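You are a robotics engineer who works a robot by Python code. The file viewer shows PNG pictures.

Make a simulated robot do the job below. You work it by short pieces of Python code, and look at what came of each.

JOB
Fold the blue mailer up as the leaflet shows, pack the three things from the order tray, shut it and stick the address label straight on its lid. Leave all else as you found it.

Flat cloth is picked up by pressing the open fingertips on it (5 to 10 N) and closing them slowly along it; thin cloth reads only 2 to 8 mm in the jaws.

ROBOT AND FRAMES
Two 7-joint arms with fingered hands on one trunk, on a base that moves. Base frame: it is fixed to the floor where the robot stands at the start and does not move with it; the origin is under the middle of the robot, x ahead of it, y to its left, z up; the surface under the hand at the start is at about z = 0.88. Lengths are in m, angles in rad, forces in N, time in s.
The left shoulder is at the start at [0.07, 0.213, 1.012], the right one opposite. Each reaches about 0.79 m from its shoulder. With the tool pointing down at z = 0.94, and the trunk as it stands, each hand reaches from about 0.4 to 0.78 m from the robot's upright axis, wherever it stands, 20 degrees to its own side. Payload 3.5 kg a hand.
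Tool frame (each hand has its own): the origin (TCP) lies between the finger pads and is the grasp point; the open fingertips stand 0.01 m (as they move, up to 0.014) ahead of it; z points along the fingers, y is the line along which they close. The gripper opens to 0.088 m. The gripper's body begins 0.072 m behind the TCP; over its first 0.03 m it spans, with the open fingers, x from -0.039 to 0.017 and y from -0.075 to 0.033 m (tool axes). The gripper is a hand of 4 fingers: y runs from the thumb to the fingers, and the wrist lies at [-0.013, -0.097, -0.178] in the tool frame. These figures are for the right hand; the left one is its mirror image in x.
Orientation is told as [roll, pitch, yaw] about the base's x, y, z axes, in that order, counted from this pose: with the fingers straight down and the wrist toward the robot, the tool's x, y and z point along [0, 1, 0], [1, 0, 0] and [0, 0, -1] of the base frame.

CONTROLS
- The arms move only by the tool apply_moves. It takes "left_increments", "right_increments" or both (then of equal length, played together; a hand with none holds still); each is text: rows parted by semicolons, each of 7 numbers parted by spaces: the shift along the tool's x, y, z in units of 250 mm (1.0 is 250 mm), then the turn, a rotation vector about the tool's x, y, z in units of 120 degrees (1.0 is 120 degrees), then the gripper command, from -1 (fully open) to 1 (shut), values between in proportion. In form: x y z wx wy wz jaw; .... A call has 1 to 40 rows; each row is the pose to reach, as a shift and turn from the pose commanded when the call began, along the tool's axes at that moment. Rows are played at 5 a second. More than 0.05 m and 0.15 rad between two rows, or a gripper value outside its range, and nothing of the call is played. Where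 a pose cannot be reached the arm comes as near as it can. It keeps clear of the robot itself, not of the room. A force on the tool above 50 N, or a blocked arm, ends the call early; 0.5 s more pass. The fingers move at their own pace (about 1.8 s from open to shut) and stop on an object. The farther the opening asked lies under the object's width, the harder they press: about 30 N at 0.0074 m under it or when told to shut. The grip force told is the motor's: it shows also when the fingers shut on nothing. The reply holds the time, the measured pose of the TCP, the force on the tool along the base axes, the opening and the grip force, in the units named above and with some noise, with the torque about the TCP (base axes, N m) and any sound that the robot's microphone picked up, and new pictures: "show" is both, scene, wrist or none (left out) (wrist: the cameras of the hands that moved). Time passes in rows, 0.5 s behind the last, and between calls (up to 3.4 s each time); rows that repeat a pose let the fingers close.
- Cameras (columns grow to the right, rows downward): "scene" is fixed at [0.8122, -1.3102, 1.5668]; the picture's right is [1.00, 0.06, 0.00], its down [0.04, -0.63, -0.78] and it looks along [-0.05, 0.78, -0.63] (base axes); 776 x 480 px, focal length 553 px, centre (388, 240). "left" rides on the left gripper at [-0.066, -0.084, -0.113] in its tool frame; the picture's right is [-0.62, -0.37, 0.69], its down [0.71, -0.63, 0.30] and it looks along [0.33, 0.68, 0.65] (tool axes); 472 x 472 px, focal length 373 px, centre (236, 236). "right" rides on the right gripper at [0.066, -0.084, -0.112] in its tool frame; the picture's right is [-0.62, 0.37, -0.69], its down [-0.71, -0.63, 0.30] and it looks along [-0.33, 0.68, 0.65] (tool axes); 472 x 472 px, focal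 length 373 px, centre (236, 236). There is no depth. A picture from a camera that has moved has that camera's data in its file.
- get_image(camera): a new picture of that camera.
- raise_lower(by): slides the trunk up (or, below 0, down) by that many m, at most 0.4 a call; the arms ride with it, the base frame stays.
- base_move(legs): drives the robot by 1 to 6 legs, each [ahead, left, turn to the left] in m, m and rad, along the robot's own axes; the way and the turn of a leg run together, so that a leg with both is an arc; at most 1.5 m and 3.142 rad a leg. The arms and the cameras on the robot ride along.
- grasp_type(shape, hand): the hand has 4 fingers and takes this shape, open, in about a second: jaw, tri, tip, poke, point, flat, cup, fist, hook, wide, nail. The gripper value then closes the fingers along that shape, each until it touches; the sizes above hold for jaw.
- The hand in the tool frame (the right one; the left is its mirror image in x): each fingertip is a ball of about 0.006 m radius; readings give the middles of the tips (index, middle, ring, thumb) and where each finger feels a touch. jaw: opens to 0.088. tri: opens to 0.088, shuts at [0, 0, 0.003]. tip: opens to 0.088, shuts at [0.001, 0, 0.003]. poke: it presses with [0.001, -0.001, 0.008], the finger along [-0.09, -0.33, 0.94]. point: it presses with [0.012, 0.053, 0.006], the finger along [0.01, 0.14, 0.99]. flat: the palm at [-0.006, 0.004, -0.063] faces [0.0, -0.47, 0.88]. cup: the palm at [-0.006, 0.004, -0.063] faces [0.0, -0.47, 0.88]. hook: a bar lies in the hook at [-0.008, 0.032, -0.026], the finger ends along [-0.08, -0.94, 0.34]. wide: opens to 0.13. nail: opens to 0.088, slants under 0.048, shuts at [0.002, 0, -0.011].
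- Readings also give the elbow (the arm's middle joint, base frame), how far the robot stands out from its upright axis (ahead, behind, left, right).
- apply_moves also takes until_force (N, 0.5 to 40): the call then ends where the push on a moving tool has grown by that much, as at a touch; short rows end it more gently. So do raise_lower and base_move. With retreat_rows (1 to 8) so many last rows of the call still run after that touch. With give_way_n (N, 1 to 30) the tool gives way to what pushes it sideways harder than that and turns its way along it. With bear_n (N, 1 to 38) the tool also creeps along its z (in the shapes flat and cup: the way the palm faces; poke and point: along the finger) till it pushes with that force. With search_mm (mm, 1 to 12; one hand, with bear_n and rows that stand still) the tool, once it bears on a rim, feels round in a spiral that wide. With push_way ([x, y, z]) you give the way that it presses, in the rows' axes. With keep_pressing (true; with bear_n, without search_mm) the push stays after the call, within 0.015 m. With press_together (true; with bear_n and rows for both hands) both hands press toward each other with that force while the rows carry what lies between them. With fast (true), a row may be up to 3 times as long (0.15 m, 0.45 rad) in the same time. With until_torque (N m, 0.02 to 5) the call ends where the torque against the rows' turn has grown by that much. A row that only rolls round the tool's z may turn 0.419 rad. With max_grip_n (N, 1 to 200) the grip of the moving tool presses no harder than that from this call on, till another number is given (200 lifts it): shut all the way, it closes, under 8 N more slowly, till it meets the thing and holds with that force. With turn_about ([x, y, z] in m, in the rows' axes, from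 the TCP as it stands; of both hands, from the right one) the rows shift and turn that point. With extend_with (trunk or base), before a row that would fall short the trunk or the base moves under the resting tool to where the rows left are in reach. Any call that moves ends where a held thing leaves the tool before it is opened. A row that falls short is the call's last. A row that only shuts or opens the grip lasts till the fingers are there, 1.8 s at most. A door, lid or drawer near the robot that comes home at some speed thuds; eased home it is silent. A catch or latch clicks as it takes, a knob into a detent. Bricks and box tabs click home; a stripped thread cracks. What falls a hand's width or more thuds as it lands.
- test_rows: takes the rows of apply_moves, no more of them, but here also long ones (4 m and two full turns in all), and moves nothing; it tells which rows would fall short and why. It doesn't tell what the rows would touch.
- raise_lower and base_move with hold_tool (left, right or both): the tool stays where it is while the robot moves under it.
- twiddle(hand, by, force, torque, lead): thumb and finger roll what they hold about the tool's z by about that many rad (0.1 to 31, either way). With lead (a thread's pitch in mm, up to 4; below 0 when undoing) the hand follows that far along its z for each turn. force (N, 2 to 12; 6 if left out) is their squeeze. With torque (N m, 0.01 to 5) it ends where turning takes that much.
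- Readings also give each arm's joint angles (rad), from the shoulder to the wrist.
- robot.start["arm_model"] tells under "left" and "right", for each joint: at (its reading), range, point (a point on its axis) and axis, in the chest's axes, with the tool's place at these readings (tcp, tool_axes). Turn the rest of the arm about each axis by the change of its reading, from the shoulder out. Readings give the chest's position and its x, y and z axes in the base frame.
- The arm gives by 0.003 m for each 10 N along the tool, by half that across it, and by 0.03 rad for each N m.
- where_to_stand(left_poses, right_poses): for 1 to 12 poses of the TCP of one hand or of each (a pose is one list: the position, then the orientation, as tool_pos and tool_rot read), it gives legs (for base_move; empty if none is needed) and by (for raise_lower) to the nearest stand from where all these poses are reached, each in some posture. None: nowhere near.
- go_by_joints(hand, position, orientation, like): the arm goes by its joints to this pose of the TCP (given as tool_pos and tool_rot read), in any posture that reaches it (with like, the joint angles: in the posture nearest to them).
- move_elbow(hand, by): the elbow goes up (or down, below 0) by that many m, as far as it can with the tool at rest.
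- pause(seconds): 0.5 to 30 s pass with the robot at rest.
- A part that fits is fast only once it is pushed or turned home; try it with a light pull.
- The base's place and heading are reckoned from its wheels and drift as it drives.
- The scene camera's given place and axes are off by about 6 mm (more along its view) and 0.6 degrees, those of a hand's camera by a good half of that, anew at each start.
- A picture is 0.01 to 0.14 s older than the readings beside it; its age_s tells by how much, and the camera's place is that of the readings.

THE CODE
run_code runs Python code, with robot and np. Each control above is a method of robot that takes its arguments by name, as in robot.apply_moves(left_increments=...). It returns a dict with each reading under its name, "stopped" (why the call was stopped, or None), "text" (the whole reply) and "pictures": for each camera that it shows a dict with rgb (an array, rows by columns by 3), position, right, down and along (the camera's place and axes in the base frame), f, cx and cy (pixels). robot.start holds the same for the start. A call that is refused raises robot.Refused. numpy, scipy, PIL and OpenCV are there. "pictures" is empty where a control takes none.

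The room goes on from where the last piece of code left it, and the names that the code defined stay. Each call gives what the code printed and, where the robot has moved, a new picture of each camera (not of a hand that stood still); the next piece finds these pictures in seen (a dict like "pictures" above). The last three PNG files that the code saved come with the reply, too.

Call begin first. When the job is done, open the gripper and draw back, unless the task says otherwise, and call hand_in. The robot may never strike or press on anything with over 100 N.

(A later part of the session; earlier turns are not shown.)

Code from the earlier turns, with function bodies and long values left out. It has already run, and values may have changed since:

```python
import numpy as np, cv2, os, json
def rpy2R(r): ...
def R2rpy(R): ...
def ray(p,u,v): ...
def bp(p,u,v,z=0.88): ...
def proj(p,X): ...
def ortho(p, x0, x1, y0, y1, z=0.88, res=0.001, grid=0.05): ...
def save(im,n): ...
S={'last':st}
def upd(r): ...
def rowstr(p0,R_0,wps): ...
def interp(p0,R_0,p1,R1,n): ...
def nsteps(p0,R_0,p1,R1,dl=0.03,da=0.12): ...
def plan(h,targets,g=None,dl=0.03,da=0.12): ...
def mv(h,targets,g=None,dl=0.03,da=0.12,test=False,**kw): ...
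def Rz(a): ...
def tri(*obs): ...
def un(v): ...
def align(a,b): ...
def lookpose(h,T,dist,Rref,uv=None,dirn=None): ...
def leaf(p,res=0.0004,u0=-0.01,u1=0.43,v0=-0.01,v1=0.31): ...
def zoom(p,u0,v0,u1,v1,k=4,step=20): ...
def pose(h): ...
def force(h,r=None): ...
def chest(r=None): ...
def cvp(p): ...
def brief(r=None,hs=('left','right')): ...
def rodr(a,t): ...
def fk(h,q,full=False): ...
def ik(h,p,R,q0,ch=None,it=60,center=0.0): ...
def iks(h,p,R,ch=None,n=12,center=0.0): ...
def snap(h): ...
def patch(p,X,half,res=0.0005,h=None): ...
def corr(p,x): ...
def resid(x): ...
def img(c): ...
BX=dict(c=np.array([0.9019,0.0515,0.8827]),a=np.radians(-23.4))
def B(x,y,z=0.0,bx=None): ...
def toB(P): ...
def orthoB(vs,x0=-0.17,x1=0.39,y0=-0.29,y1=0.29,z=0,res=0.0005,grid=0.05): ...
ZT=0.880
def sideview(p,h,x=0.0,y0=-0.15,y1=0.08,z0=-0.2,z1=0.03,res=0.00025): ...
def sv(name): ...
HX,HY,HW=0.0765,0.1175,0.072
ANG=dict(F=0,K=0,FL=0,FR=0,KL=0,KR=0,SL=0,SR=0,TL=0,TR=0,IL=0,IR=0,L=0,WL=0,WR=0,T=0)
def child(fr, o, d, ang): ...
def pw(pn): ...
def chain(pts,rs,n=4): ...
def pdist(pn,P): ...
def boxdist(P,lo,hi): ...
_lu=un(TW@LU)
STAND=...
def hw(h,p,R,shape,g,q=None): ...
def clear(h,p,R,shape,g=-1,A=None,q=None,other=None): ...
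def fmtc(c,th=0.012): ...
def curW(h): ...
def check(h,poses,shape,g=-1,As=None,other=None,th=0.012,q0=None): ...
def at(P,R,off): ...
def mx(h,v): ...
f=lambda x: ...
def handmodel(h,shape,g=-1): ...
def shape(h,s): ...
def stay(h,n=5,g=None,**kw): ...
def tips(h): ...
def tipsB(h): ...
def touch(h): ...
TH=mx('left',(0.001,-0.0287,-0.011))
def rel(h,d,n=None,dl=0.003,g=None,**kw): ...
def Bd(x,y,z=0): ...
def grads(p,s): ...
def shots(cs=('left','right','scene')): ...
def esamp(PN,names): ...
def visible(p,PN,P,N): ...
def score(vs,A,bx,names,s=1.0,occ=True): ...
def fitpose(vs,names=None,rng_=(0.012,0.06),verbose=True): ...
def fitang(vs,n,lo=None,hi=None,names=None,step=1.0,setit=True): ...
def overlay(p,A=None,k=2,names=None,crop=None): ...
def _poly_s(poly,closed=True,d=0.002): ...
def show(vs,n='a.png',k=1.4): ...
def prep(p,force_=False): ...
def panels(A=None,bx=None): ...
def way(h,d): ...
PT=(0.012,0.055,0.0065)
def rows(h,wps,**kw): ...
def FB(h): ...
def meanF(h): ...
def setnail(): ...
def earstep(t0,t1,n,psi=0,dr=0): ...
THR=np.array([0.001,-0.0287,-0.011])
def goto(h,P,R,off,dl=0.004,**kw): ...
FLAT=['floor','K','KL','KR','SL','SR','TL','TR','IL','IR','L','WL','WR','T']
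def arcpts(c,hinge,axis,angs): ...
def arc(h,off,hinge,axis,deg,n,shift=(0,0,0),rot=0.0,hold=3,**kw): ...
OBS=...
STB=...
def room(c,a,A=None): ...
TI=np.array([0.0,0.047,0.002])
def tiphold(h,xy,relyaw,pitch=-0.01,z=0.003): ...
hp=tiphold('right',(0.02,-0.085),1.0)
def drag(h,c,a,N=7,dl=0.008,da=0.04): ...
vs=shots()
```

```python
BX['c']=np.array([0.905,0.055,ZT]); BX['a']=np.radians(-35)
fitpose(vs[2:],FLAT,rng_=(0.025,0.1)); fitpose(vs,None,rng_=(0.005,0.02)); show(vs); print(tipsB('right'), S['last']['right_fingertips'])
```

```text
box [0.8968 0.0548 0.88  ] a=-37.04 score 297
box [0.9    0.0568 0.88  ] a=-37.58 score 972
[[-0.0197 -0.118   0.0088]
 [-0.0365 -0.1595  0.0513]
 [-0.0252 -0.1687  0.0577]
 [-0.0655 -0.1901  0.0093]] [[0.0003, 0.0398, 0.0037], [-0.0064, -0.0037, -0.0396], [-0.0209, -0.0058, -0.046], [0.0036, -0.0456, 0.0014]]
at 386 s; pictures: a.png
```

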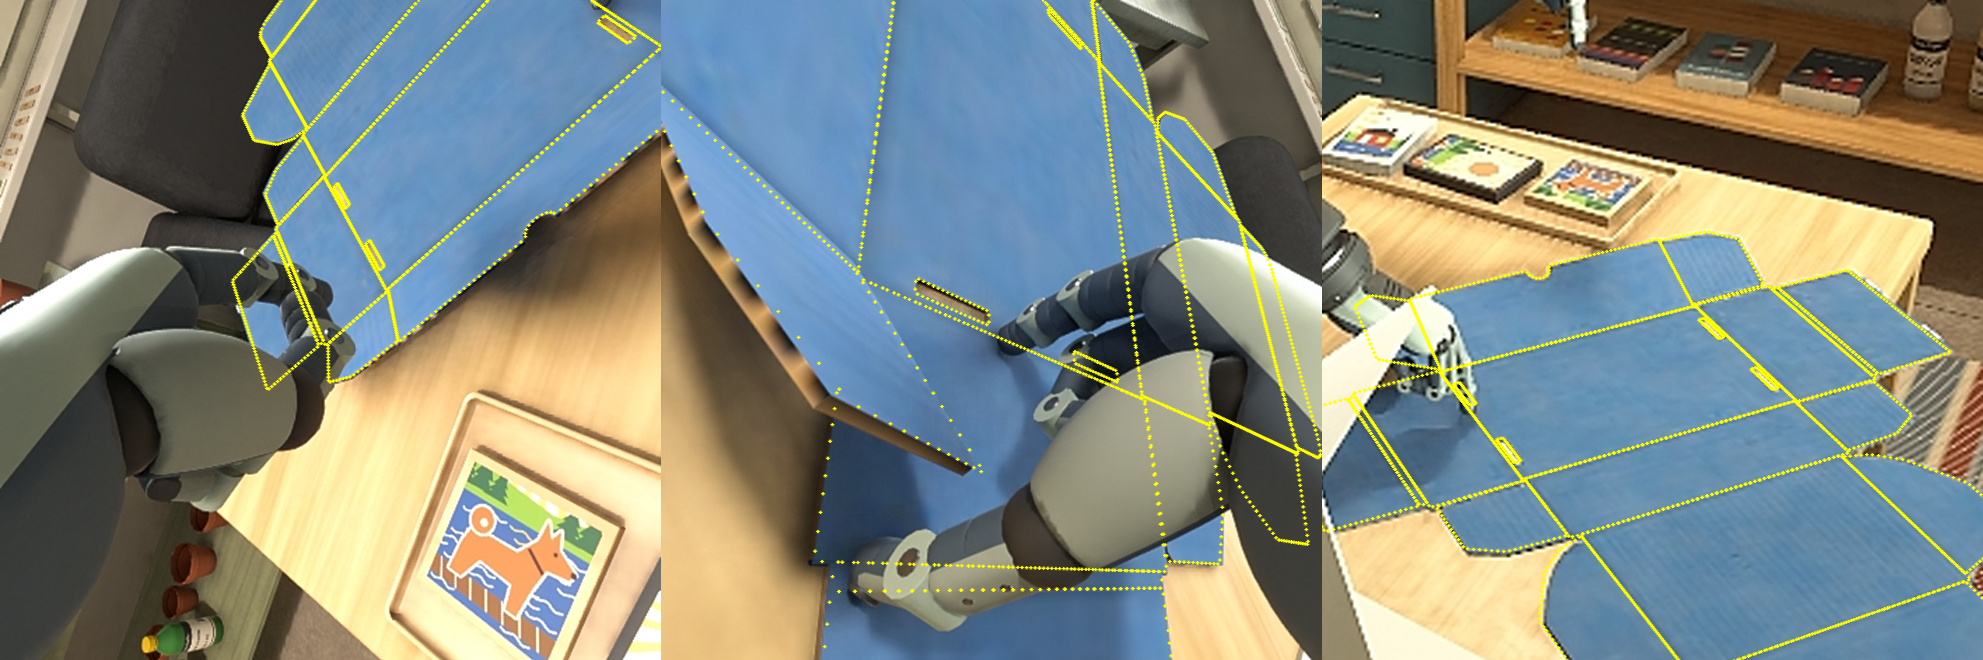

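```python
rel('right',[0,0,0.05],dl=0.015); shape('right','point'); shape('left','nail'); stay('left',6,g=0.0)
a=BX['a']
hp=at(B(0.035,-0.055,0.003),rpy2R([0,0.03,0.3]),PT)
q=check('right',[hp]*3,'point',As=[dict(F=x) for x in (26,90,114)],th=0.03); oth=hw('right',hp[0],hp[1],'point',-1,q)
def wallpt(t,y,r=0.058,off=0.0085,sgn=-1):
    t=np.radians(t); return B(sgn*(HX+r*np.cos(t)+off*np.sin(t)),y,0.002+r*np.sin(t)-off*np.cos(t))
RT=rpy2R([0,-0.2,a])
ts=[22,40,60,80,100,116]
check('left',[at(wallpt(t,0.025),RT,TH) for t in ts],'nail',0.0,As=[dict(F=max(t,26)) for t in ts],other=oth,th=0.02)
```

```text
0 ok  [1.8, -0.0, 0.7, 0.8, 0.5, -0.3, -0.7] index/floor:-1 index/table:2 thumb/floor:20 thumb/table:24 mid/floor:27 mid/SR:29
1 ok  [1.8, 0.0, 0.7, 0.8, 0.5, -0.3, -0.7] index/floor:-1 index/table:2 thumb/floor:20 thumb/table:24 mid/floor:27 mid/SR:29
2 ok  [1.8, 0.0, 0.8, 0.8, 0.6, -0.3, -0.7] index/floor:-1 index/table:2 thumb/floor:20 thumb/table:24 mid/floor:27 thumb/FR:28 mid/SR:29
0 ok  [1.8, 0.3, 0.7, 1.1, 0.0, -0.2, -1.0] thumb/F:0 thumb/table:10 mid/F:13 index/F:15 index/floor:18
1 ok  [1.8, 0.3, 0.7, 1.1, 0.1, -0.2, -1.0] thumb/F:2 mid/F:20
2 ok  [1.8, 0.3, 0.7, 1.0, 0.1, -0.3, -1.0] thumb/F:1 mid/F:18
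3 ok  [1.8, 0.2, 0.7, 0.9, 0.1, -0.4, -1.0] thumb/F:1 mid/F:15
4 ok  [1.7, 0.2, 0.7, 0.7, 0.1, -0.4, -1.0] thumb/F:1 mid/F:13
5 ok  [1.7, 0.1, 0.7, 0.5, 0.1, -0.5, -1.0] thumb/F:1 mid/F:13
at 395 s; pictures: scene, right, left
```

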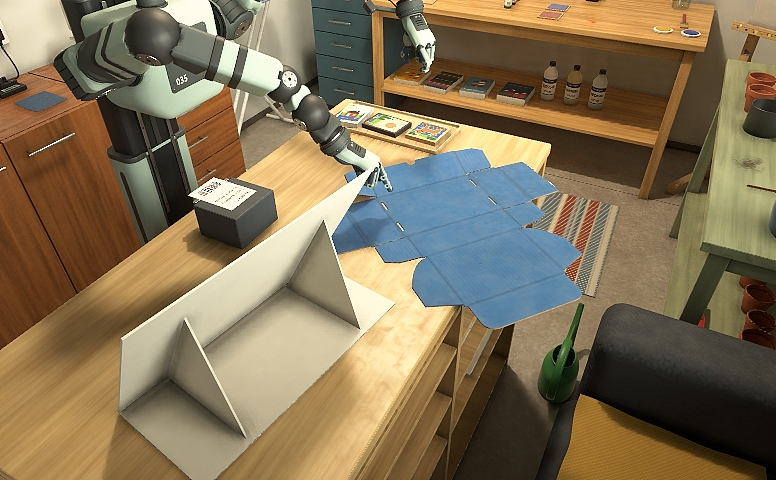

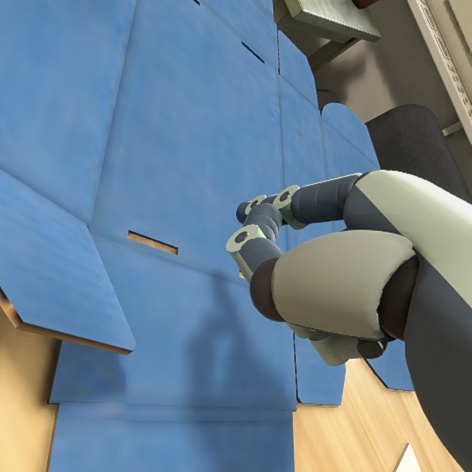

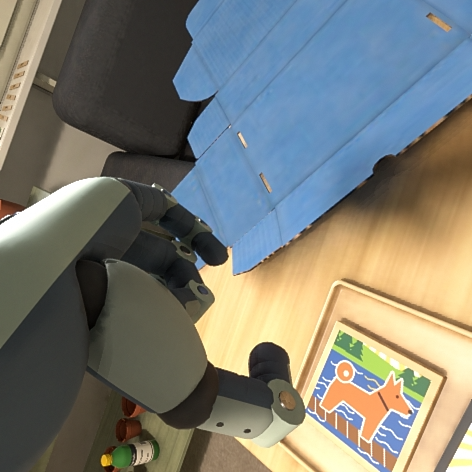

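```python
print(S['last']['right_fingertips'])
yy=-0.02
check('left',[at(wallpt(t,yy),RT,TH) for t in (22,100,116)],'nail',0.0,As=[dict(F=max(t,26)) for t in (22,100,116)],other=oth,th=0.03)
mv('right',[(hp[0]+[0,0,0.04],hp[1]),(hp[0]+[0,0,0.004],hp[1])],dl=0.02)
r=stay('right',14,bear_n=18,keep_pressing=True); print(tipsB('right')[0],meanF('right'))
p0=wallpt(20,yy)
mv('left',[at(p0+Bd(-0.035,0.02,0.07),RT,TH),at(p0+Bd(-0.03,0,0.0),RT,TH)],dl=0.02); goto('left',p0,RT,TH,dl=0.008); print(tipsB('left')[3],touch('left'))
for ta,tb in ((20,50),(50,80),(80,100)):
    w=[at(wallpt(t,yy),RT,TH) for t in np.linspace(ta,tb,8)[1:]]
    r=rows('left',w+[w[-1]]*3); print(tb,meanF('left'),tipsB('left')[3],touch('left'),meanF('right'))
vs=shots(); fitpose(vs,FLAT,rng_=(0.006,0.04)); fitang(vs,'F',70,115); fitang(vs,'FR',0,60); show(vs)
```

```text
[[0.0106, 0.0503, 0.0014], [-0.0074, -0.0065, -0.0479], [-0.0208, -0.0082, -0.0538], [0.0151, 0.026, -0.0226]]
0 ok  [1.9, 0.3, 0.7, 1.3, 0.1, -0.1, -1.0] thumb/F:0 thumb/table:10 mid/F:13 index/F:15 index/floor:18 index/table:21
1 ok  [1.8, 0.2, 0.7, 1.0, 0.2, -0.3, -1.0] thumb/F:1 mid/F:13
2 ok  [1.8, 0.1, 0.8, 0.8, 0.2, -0.3, -1.0] thumb/F:1 mid/F:13
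[ 0.0424 -0.0486  0.0078] [-1.9 -3.3 13.4]
[-0.1372 -0.0196  0.0142] None
50 [-3.1 -0.3 -2.7] [-0.1206 -0.0177  0.0402] left_touch: [-, -, -, [0.0003, -0.0245, -0.0141]] [ 1.5  2.8 17.1]
80 [-4.   0.3 -3.3] [-0.0954 -0.0193  0.0575] left_touch: [-, -, -, [0.0002, -0.0242, -0.0122]] [ 1.5  2.1 18.9]
100 [-8.4  1.2 -0.9] [-0.0765 -0.0158  0.0621] left_touch: [-, -, -, [0.0015, -0.0254, -0.0057]] [ 3.2  1.  17.8]
box [0.9044 0.0565 0.88  ] a=-38.65 score 600
F=94.5 (78/41); FR=35.0 (15/6);
at 411 s; pictures: scene, right, left, a.png
```

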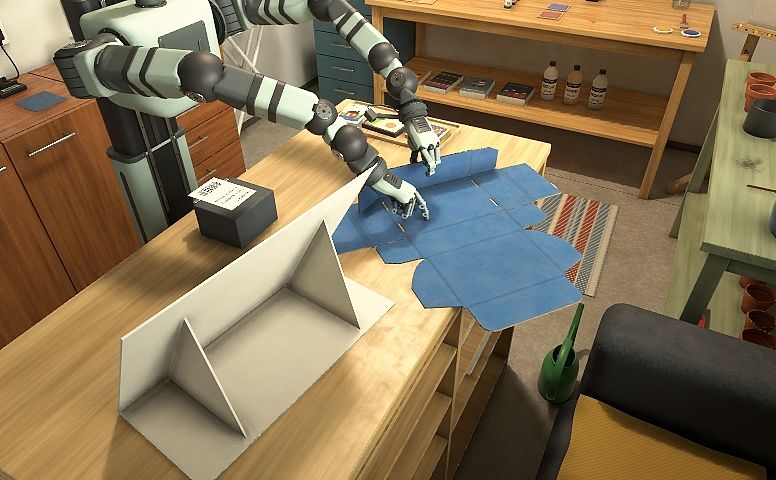

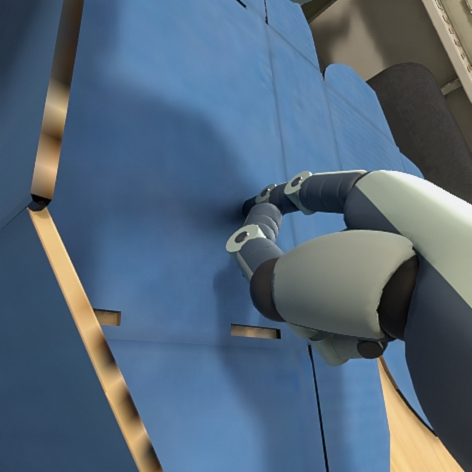

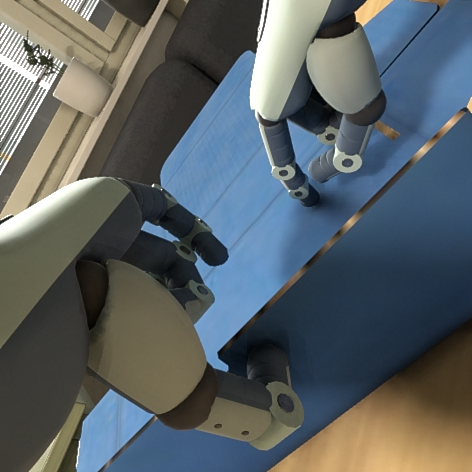

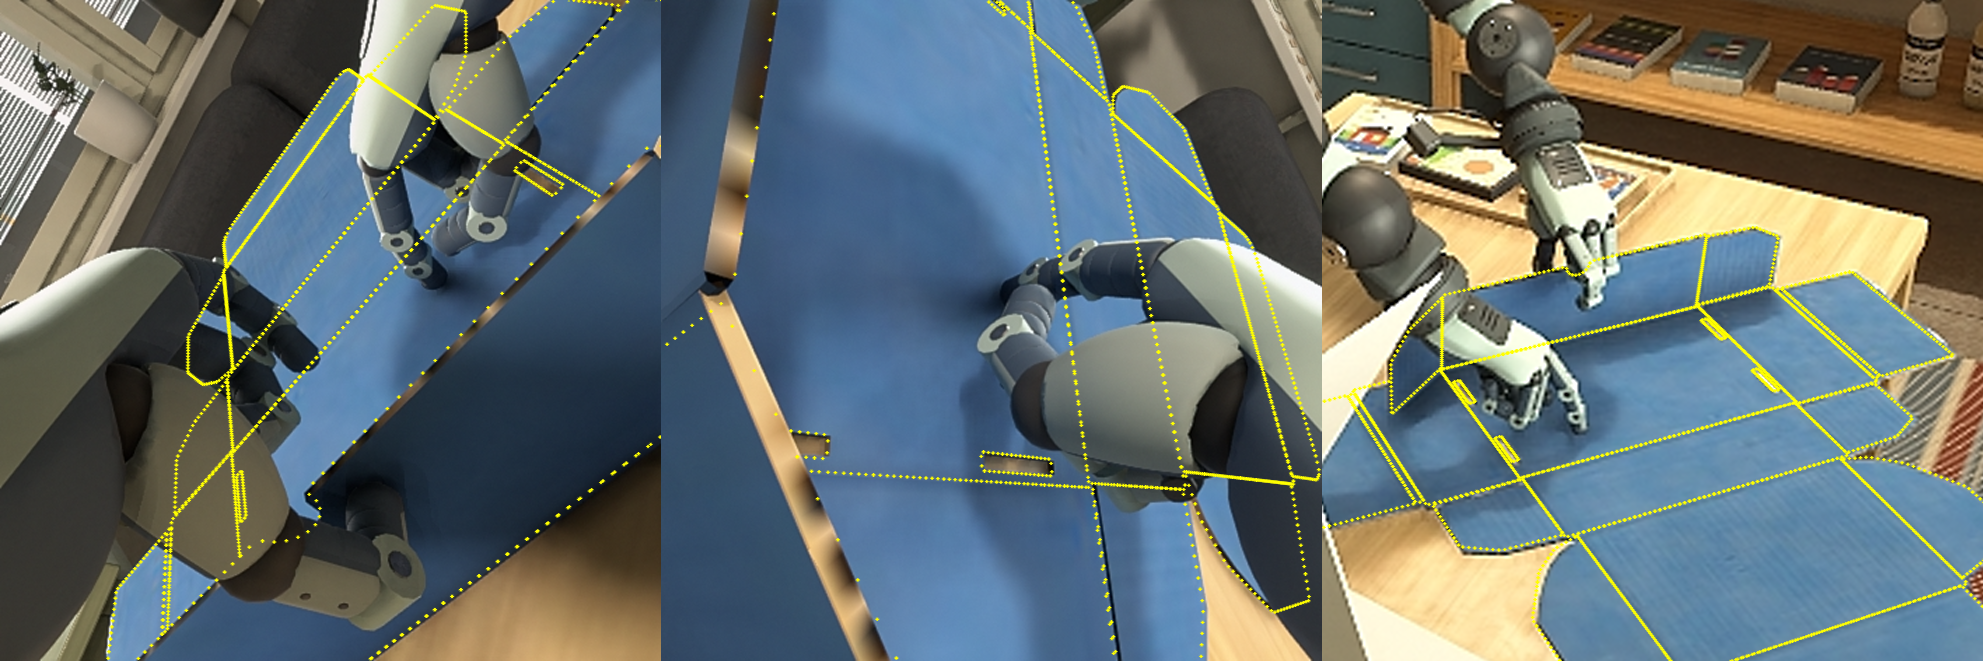

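```python
w=[at(wallpt(t,yy),RT,TH) for t in np.linspace(95,58,8)]
r=rows('left',w); print(touch('left'))
rel('left',Bd(-0.02,0.01,0.06),dl=0.015); rel('right',[0,0,0.10],dl=0.02)
mv('right',[([0.72,-0.12,1.08],rpy2R([0,0.1,0.3]))])
shape('left','jaw'); stay('left',6,g=0.0)
vs=shots(); fitpose(vs,FLAT,rng_=(0.006,0.04)); fitang(vs,'F',55,95); fitang(vs,'FR',0,60); fitang(vs,'FL',-10,20); show(vs)
```

```text
None
box [0.9059 0.0547 0.88  ] a=-38.68 score 950
F=61.5 (146/98); FR=31.8 (60/33); FL=-1.5 (28/25);
at 424 s; pictures: scene, right, left, a.png
```

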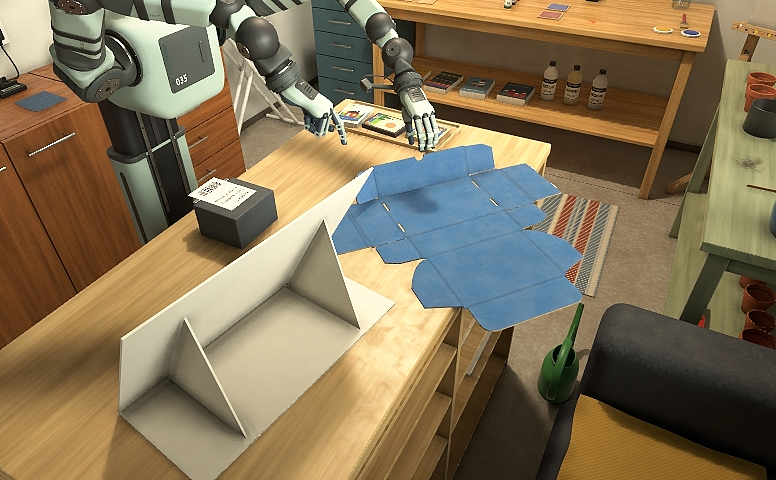

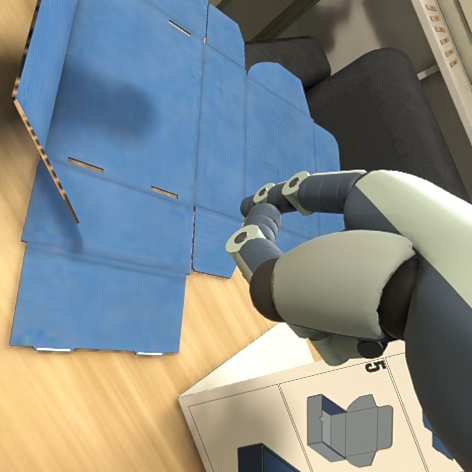

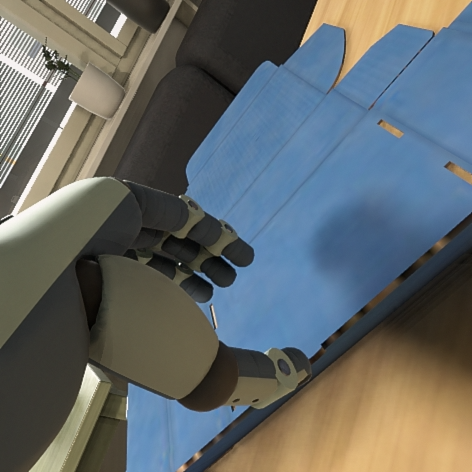

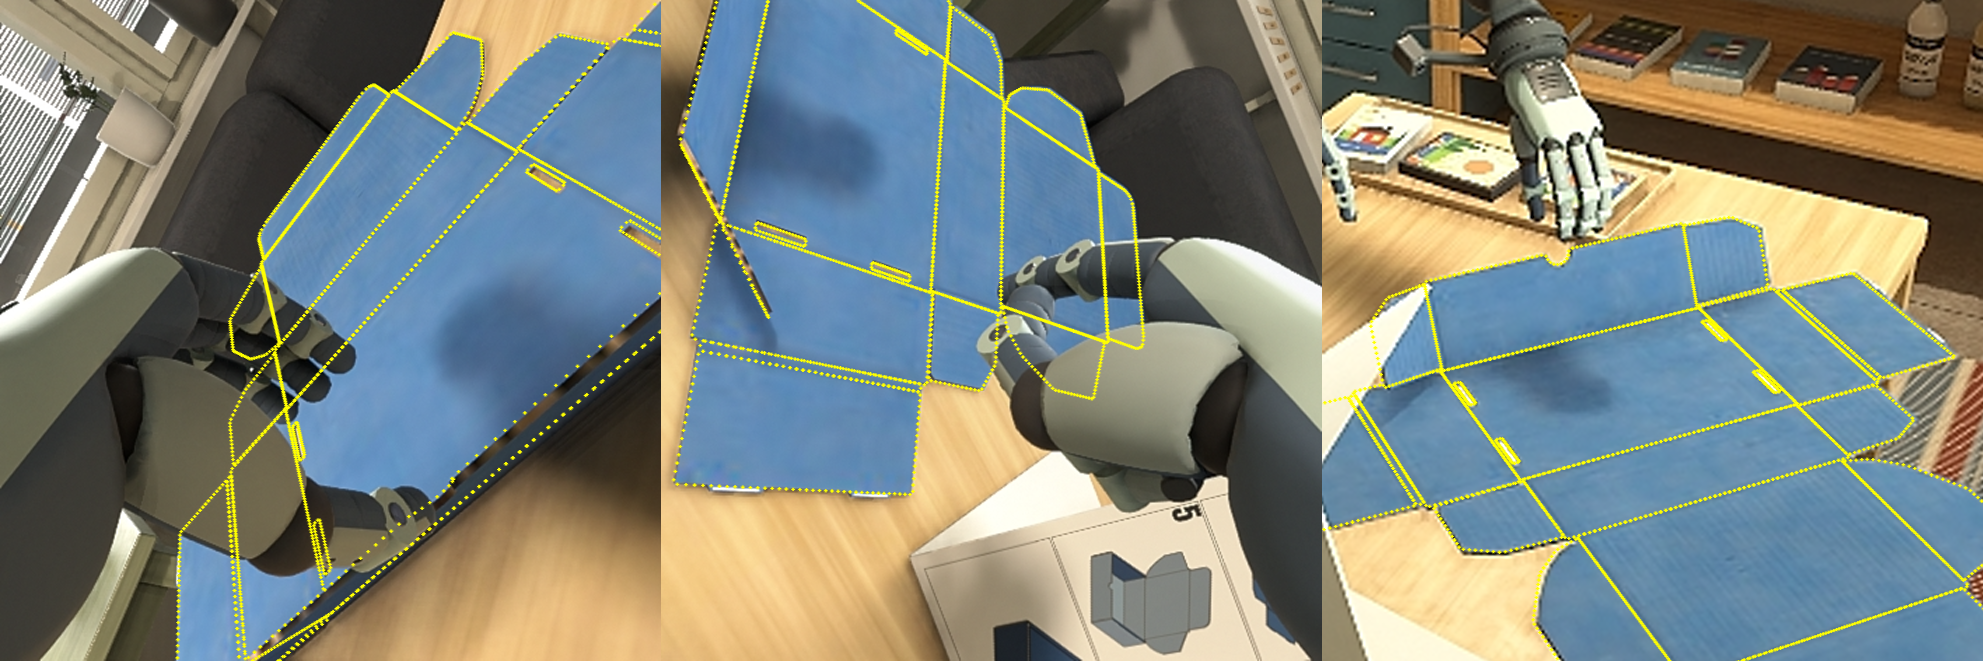

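```python
print(room((0.80,0.09),-43),'|',room((0.85,0.073),-41))
RT=rpy2R([0,-0.45,BX['a']])
pg=wallpt(ANG['F'],0.03,r=0.05,off=0)
check('left',[(pg,RT)],'jaw',0.0,th=0.03)
mv('left',[(pg-RT[:,2]*0.05,RT),(pg,RT)],dl=0.012); print(touch('left'))
stay('left',8,g=1.0,max_grip_n=12); brief(hs=['left'])
def carry(h,c,a,dl=0.01,da=0.04,**kw):
    p,R=pose(h); c0=BX['c'].copy(); a0=BX['a']; c1=np.array([c[0],c[1],ZT]); a1=np.radians(a)
    n=int(max(2,np.ceil(np.linalg.norm(c1-c0)/dl),np.ceil(abs(a1-a0)/da))); w=[]
    for i in range(1,n+1):
        s=i/n; Rr=Rz((a1-a0)*s); w.append((c0+(c1-c0)*s+Rr@(p-c0),Rr@R))
    r=rows(h,w+[w[-1]]*2,**kw); BX['c']=c1; BX['a']=a1; return r
carry('left',(0.85,0.07),-41); brief(hs=['left'])
vs=shots(); fitpose(vs,FLAT,rng_=(0.01,0.06)); fitang(vs,'F'); show(vs)
```

```text
tray/FL 18  things/FL 33  disp/IR 28  stand/WR 28 | tray/F 56  things/FL 71  disp/IR 48  stand/WR 23
0 ok  [1.8, 0.5, 0.7, 1.2, -0.2, -0.1, -1.1] mid/F:21 index/F:21 thumb/F:23 thumb/table:26
None
t=429.4 stop=None
 L p=[0.8461, 0.1403, 0.9263] rpy=[0.001, -0.449, -0.677] F=[0.6, 0.4, -0.4] gap=0.0000 gf=11.9 q=[1.8, 0.48, 0.7, 1.21, -0.2, -0.1, -1.13]
  > left_mean force: [-0.11, -0.31, 0.29]
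  > left_touch: [[-0.004, -0.0005, 0.0041], [0.0094, -0.0014, 0.003], [0.0226, -0.0007, 0.0009], [0.0008, -0.0041, 0.0015]]
  > right_mean force: [-0.04, -0.04, -0.13]
t=431.1 stop=None
 L p=[0.7928, 0.1589, 0.9249] rpy=[0.0, -0.452, -0.718] F=[-0.5, -0.2, -0.2] gap=0.0000 gf=11.6 q=[1.9, 0.62, 0.61, 1.49, -0.25, -0.02, -1.23]
  > left_mean force: [-0.3, -0.14, -0.19]
  > left_touch: [[-0.0041, 0.0001, 0.0033], [0.0095, -0.0006, 0.003], [0.0232, -0.0031, -0.0003], [0.0014, -0.0041, 0.0018]]
  > right_mean force: [0.07, -0.31, 0.02]
box [0.8587 0.0772 0.88  ] a=-34.40 score 913
F=58.2 (81/58);
at 431 s; pictures: scene, left, a.png
```

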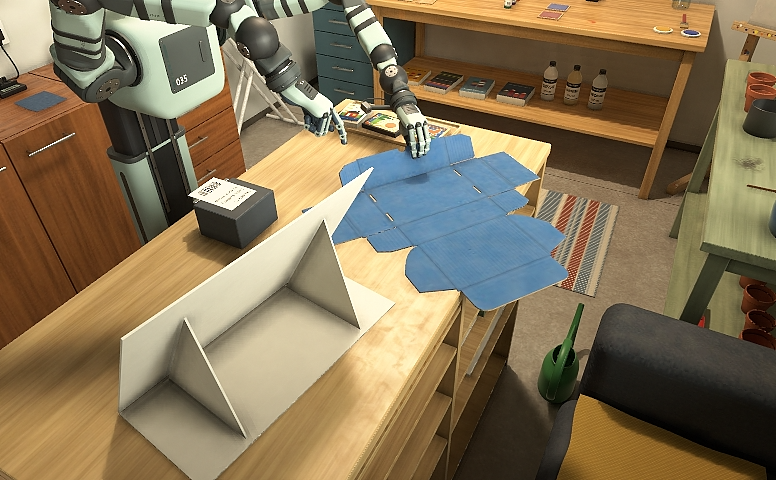

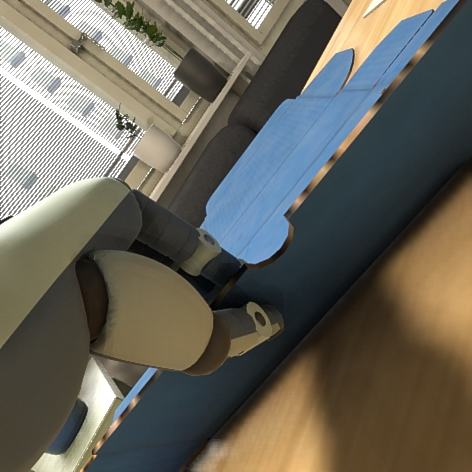

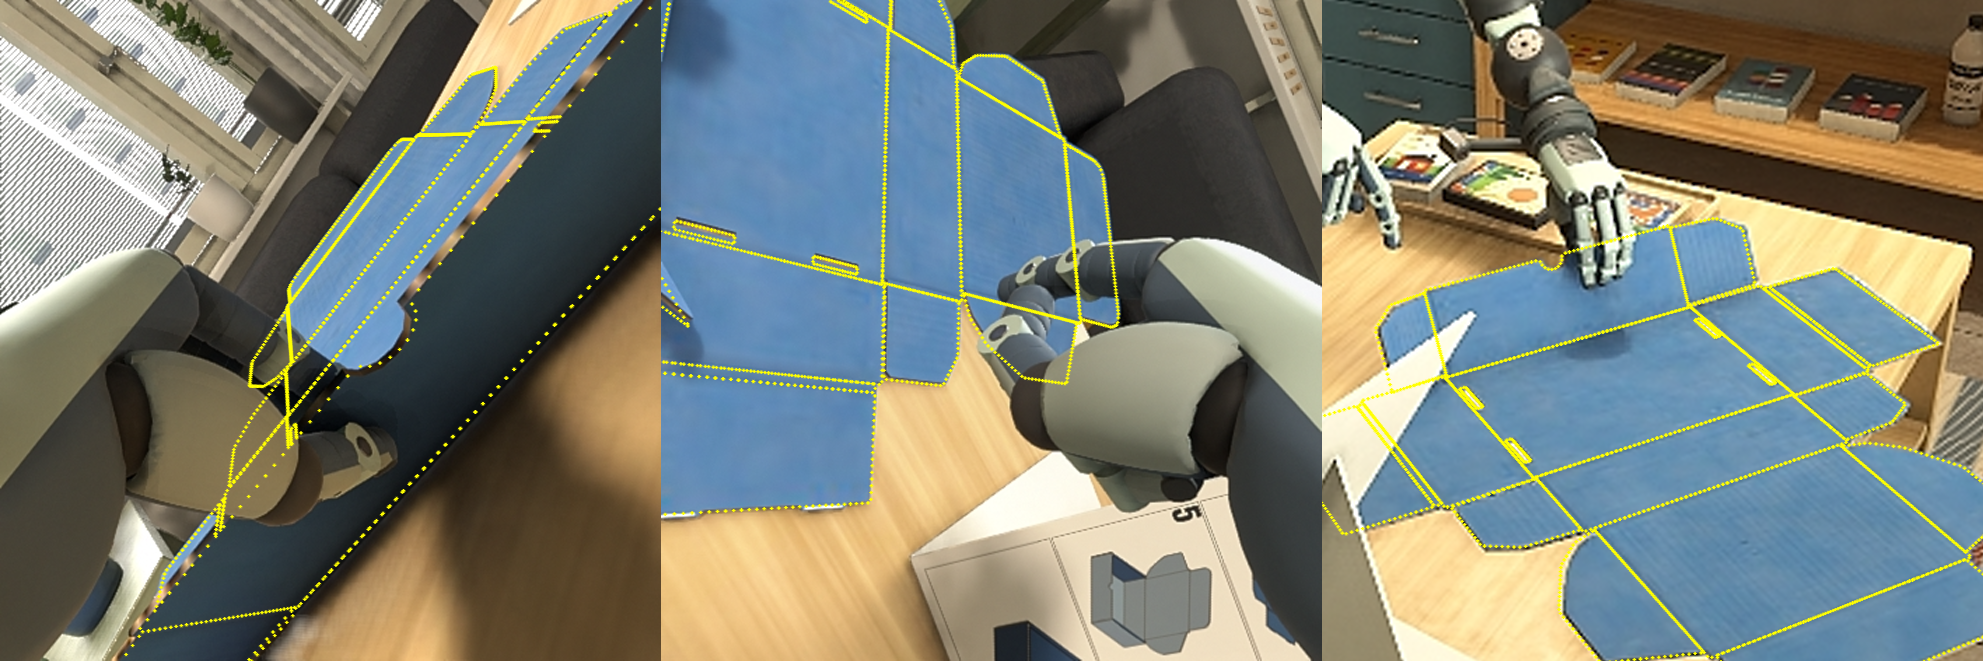

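```python
for c,a in (((0.83,0.09),-42),((0.795,0.093),-45)):
    print('plan',room(c,a))
    carry('left',c,a); vs=shots(); fitpose(vs,FLAT,rng_=(0.01,0.06)); print(room(BX['c'],np.degrees(BX['a'])))
fitang(vs,'F'); show(vs); brief()
```

```text
plan tray/FL 33  things/FL 47  disp/IR 48  stand/WR 35
box [0.8371 0.0955 0.88  ] a=-36.83 score 889
tray/FL 26  things/FL 39  disp/IR 56  stand/WR 54
plan tray/FL 15  things/FL 29  disp/IR 25  stand/WR 26
box [0.7877 0.0883 0.88  ] a=-49.62 score 880
tray/F 22  things/F 36  disp/IR 12  stand/T 6
F=59.0 (87/67); t=434.7 stop=None
 L p=[0.7459, 0.1845, 0.9246] rpy=[-0.004, -0.448, -0.991] F=[1.0, -0.0, 0.0] gap=0.0000 gf=11.8 q=[1.92, 0.73, 0.55, 1.49, -0.36, -0.36, -1.39]
 R p=[0.7199, -0.1211, 1.0804] rpy=[-0.003, 0.098, 0.303] F=[0.5, 0.3, 0.9] gap=0.0000 gf=0.1 q=[2.48, 0.39, 0.71, 1.61, 0.7, -0.38, -0.59]
  > left_mean force: [-0.09, 0.25, 0.15]
  > left_touch: [[-0.0058, 0.0, 0.0042], [0.0087, -0.0019, 0.0031], [0.0221, -0.0029, 0.0009], [0.0014, -0.0044, 0.0017]]
  > right_mean force: [0.24, -0.04, 0.2]
at 435 s; pictures: scene, left, a.png
```

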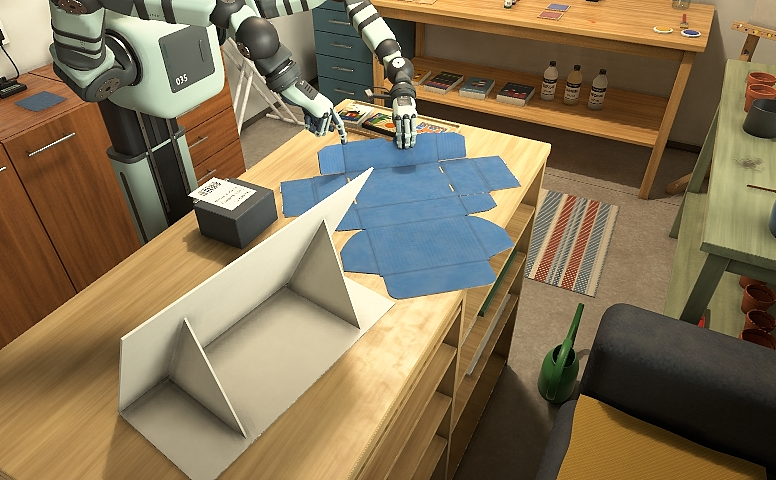

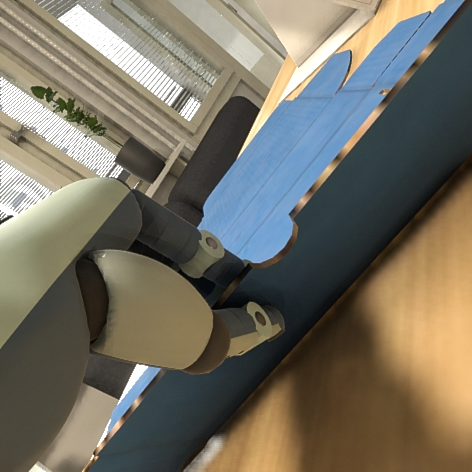

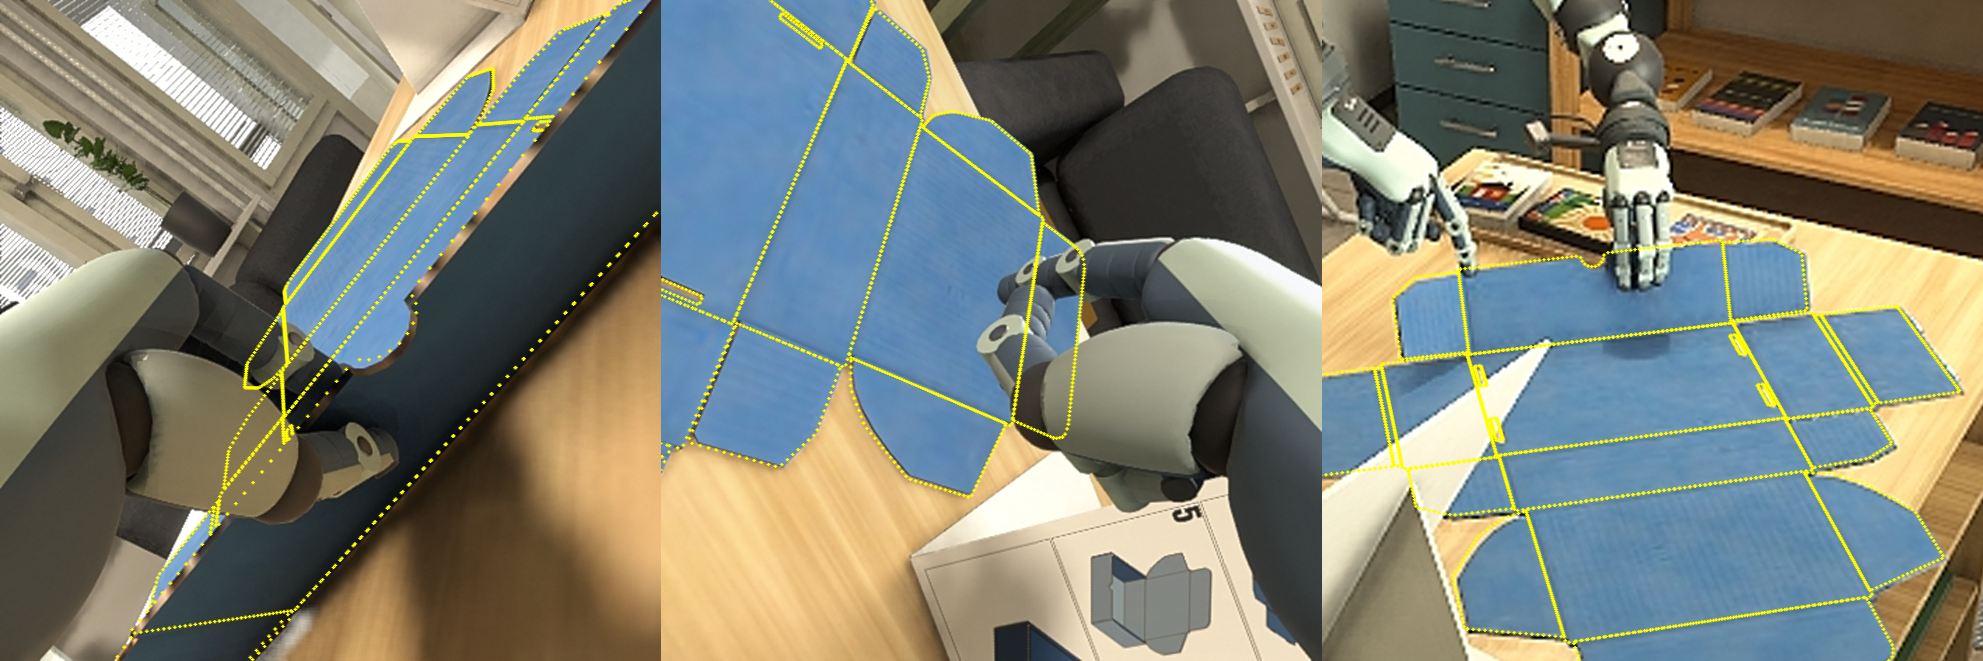

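```python
carry('left',(0.80,0.102),-47); stay('left',8,g=0.0,max_grip_n=200)
p,R=pose('left'); mv('left',[(p-R[:,2]*0.05+[0,0,0.02],R)],dl=0.015)
vs=shots(); fitpose(vs,FLAT,rng_=(0.01,0.06)); fitang(vs,'F'); fitang(vs,'FR'); print(room(BX['c'],np.degrees(BX['a'])))
a=BX['a']; TTR=np.array([0,-0.05,0.001])
hl=at(B(0.035,0.02,0.003),rpy2R([0,0.15,a-0.15]),mx('left',PT))
q=check('left',[hl],'point',th=0.03); oth=hw('left',hl[0],hl[1],'point',-1,q)
RH=rpy2R([0,-0.01,a+0.55])
ps_=[at(B(x,y,0.011),RH,TTR) for x,y in ((-0.022,-0.165),(-0.066,-0.17))]
q=check('right',ps_,'tip',As=[{},dict(FR=0)],other=oth,th=0.03); print(toB(ps_[1][0]+RH@TI))
oth=hw('right',ps_[1][0],RH,'tip',-1,q)
RT=rpy2R([0,-0.15,a]); ts=[58,80,100,116,132]
check('left',[at(wallpt(t,-0.025),RT,TH) for t in ts],'nail',0.0,As=[dict(F=t,FR=0) for t in ts],other=oth,th=0.03)
check('right',[ps_[1]]*3,'tip',As=[dict(F=130,FR=e) for e in (-20,-40,-60)],th=0.02)
```

```text
box [0.794  0.1007 0.88  ] a=-52.03 score 977
F=46.0 (98/76); FR=26.2 (17/17); tray/FL 18  things/F 26  disp/IR 29  stand/T 11
0 ok  [1.7, 0.1, 0.5, 0.6, 0.1, -0.9, -1.2] index/floor:-1 index/table:2 thumb/floor:25 thumb/table:29
0 ok  [2.0, -0.1, 0.8, 1.5, 1.1, 0.1, 0.4] index/floor:1 thumb/SR:2 index/SR:3 index/table:4 thumb/table:5 index/K:9 index/KR:11 thumb/TR:21 thumb/IR:26 mid/SR:29
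1 ok  [2.0, -0.2, 0.9, 1.6, 1.1, 0.1, 0.5] index/floor:1 index/SR:1 thumb/SR:2 index/table:4 thumb/table:5 thumb/FR:7 thumb/TR:16 thumb/IR:22 mid/SR:29
[ 0.01669927 -0.11929665  0.01097003]
0 ok  [2.1, 0.5, 0.5, 1.6, -0.0, -0.2, -1.2] thumb/F:1 mid/F:20 cam/o.cam:26
1 ok  [2.1, 0.5, 0.6, 1.6, 0.0, -0.2, -1.2] thumb/F:1 mid/F:15 cam/o.cam:16
2 ok  [2.0, 0.5, 0.6, 1.5, 0.0, -0.3, -1.2] thumb/F:1 cam/o.cam:9 mid/F:13
3 ok  [2.0, 0.4, 0.7, 1.5, 0.1, -0.3, -1.2] thumb/F:1 cam/o.cam:6 mid/F:13
4 ok  [2.0, 0.4, 0.7, 1.4, 0.1, -0.3, -1.2] thumb/F:1 cam/o.cam:6 mid/F:14
0 ok  [2.0, -0.2, 0.9, 1.6, 1.1, 0.1, 0.5] thumb/FR:-9 index/floor:1 index/SR:1 thumb/SR:2 index/table:4 thumb/table:5 mid/FR:15 thumb/TR:16
1 ok  [2.0, -0.2, 0.9, 1.6, 1.1, 0.1, 0.5] thumb/FR:-5 index/floor:1 index/SR:1 thumb/SR:2 index/table:4 thumb/table:5 palm/FR:15 thumb/TR:16
2 ok  [2.0, -0.2, 0.9, 1.6, 1.1, 0.1, 0.5] index/floor:1 index/SR:1 thumb/SR:2 index/table:4 thumb/table:5 thumb/FR:7 thumb/TR:16 palm/FR:17
at 440 s; pictures: scene, left
```

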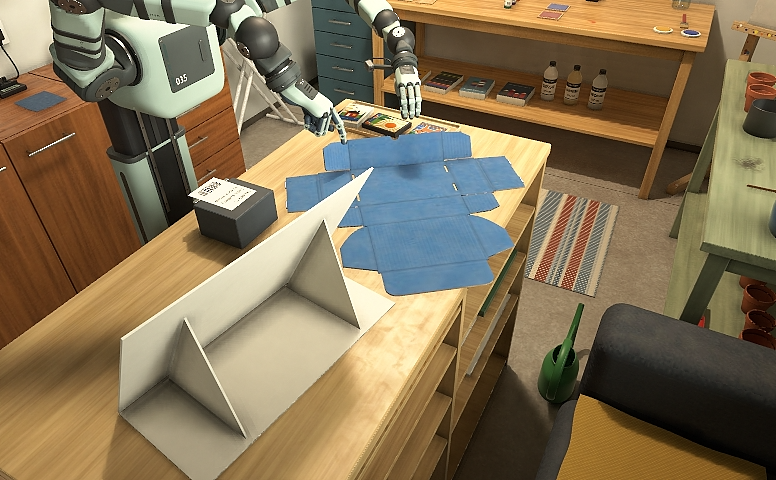

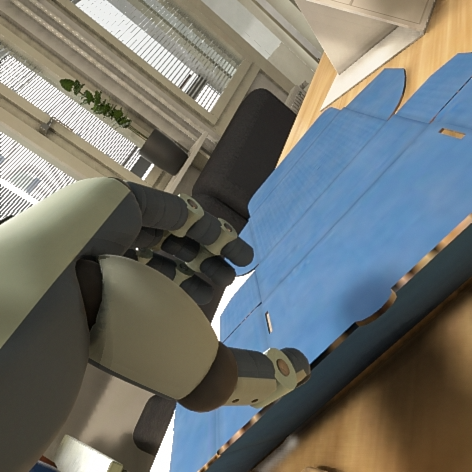

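```python
mv('right',[([0.66,-0.08,1.05],rpy2R([0,0.05,0.7]))])
vs=shots(); fitpose(vs,FLAT,rng_=(0.005,0.03)); fitang(vs,'F',30,80,names=['F','FL']); fitang(vs,'FR',0,50); show(vs)
```

```text
box [0.7955 0.1003 0.88  ] a=-52.15 score 1085
F=58.0 (189/138); FR=34.5 (54/30);
at 442 s; pictures: scene, right, a.png
```

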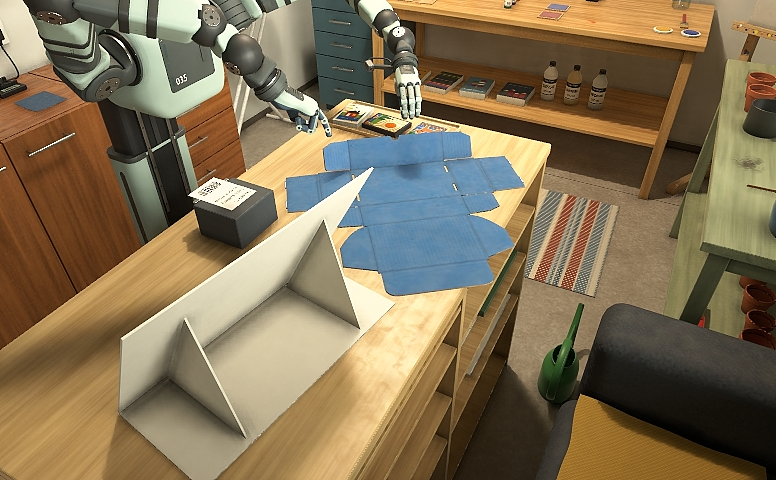

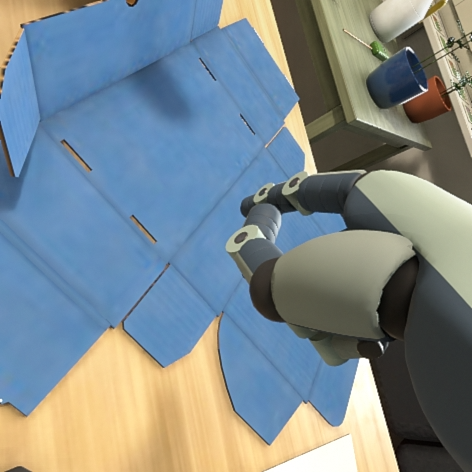

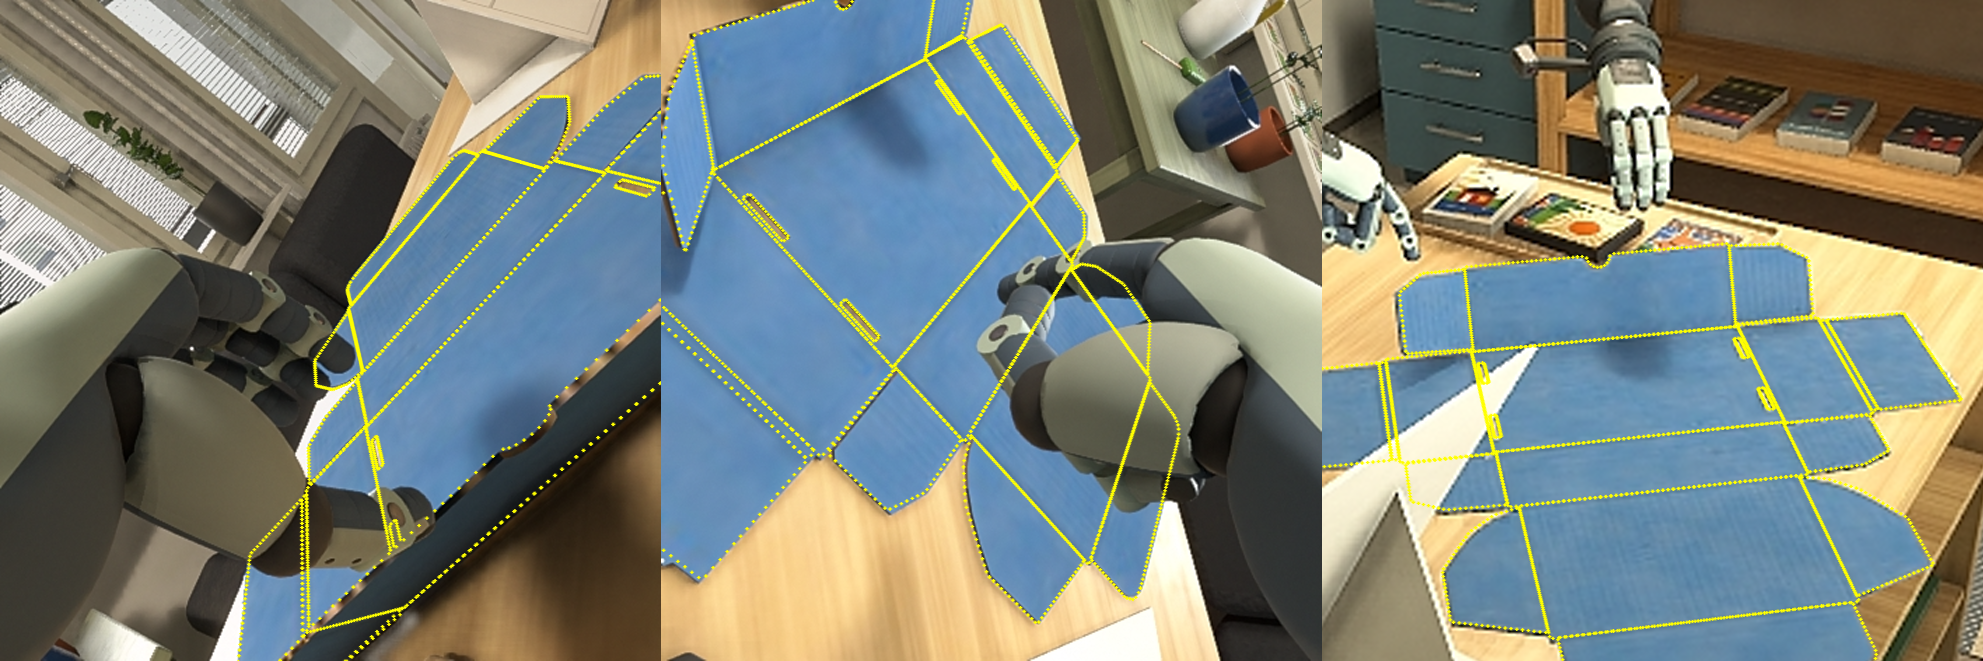

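```python
RT=rpy2R([0,-0.5,BX['a']+0.1]); pg=wallpt(ANG['F'],0.03,r=0.05,off=0)
mv('left',[(pg-RT[:,2]*0.05,RT),(pg,RT)],dl=0.012); stay('left',8,g=1.0,max_grip_n=20)
for i in range(3):
    vs=shots(); fitpose(vs,FLAT,rng_=(0.01,0.08)); print(room(BX['c'],np.degrees(BX['a'])))
    if i==2 or (abs(np.degrees(BX['a'])+43)<1.5 and np.linalg.norm(BX['c'][:2]-[0.805,0.098])<0.004): break
    carry('left',(0.805,0.098),-43)
stay('left',8,g=0.0,max_grip_n=200)
p,R=pose('left'); mv('left',[(p-R[:,2]*0.05+[0,0,0.02],R)],dl=0.015)
shape('left','point'); shape('right','tip')
vs=shots(); fitpose(vs,FLAT,rng_=(0.01,0.08)); print(room(BX['c'],np.degrees(BX['a'])))
```

```text
box [0.7954 0.1002 0.88  ] a=-51.27 score 934
tray/FL 22  things/FL 36  disp/IR 27  stand/T 14
box [0.8011 0.0973 0.88  ] a=-42.59 score 990
tray/F 11  things/F 25  disp/IR 34  stand/WR 36
box [0.8013 0.0979 0.88  ] a=-42.77 score 1122
tray/F 11  things/F 25  disp/IR 34  stand/WR 37
at 456 s; pictures: scene, right, left
```

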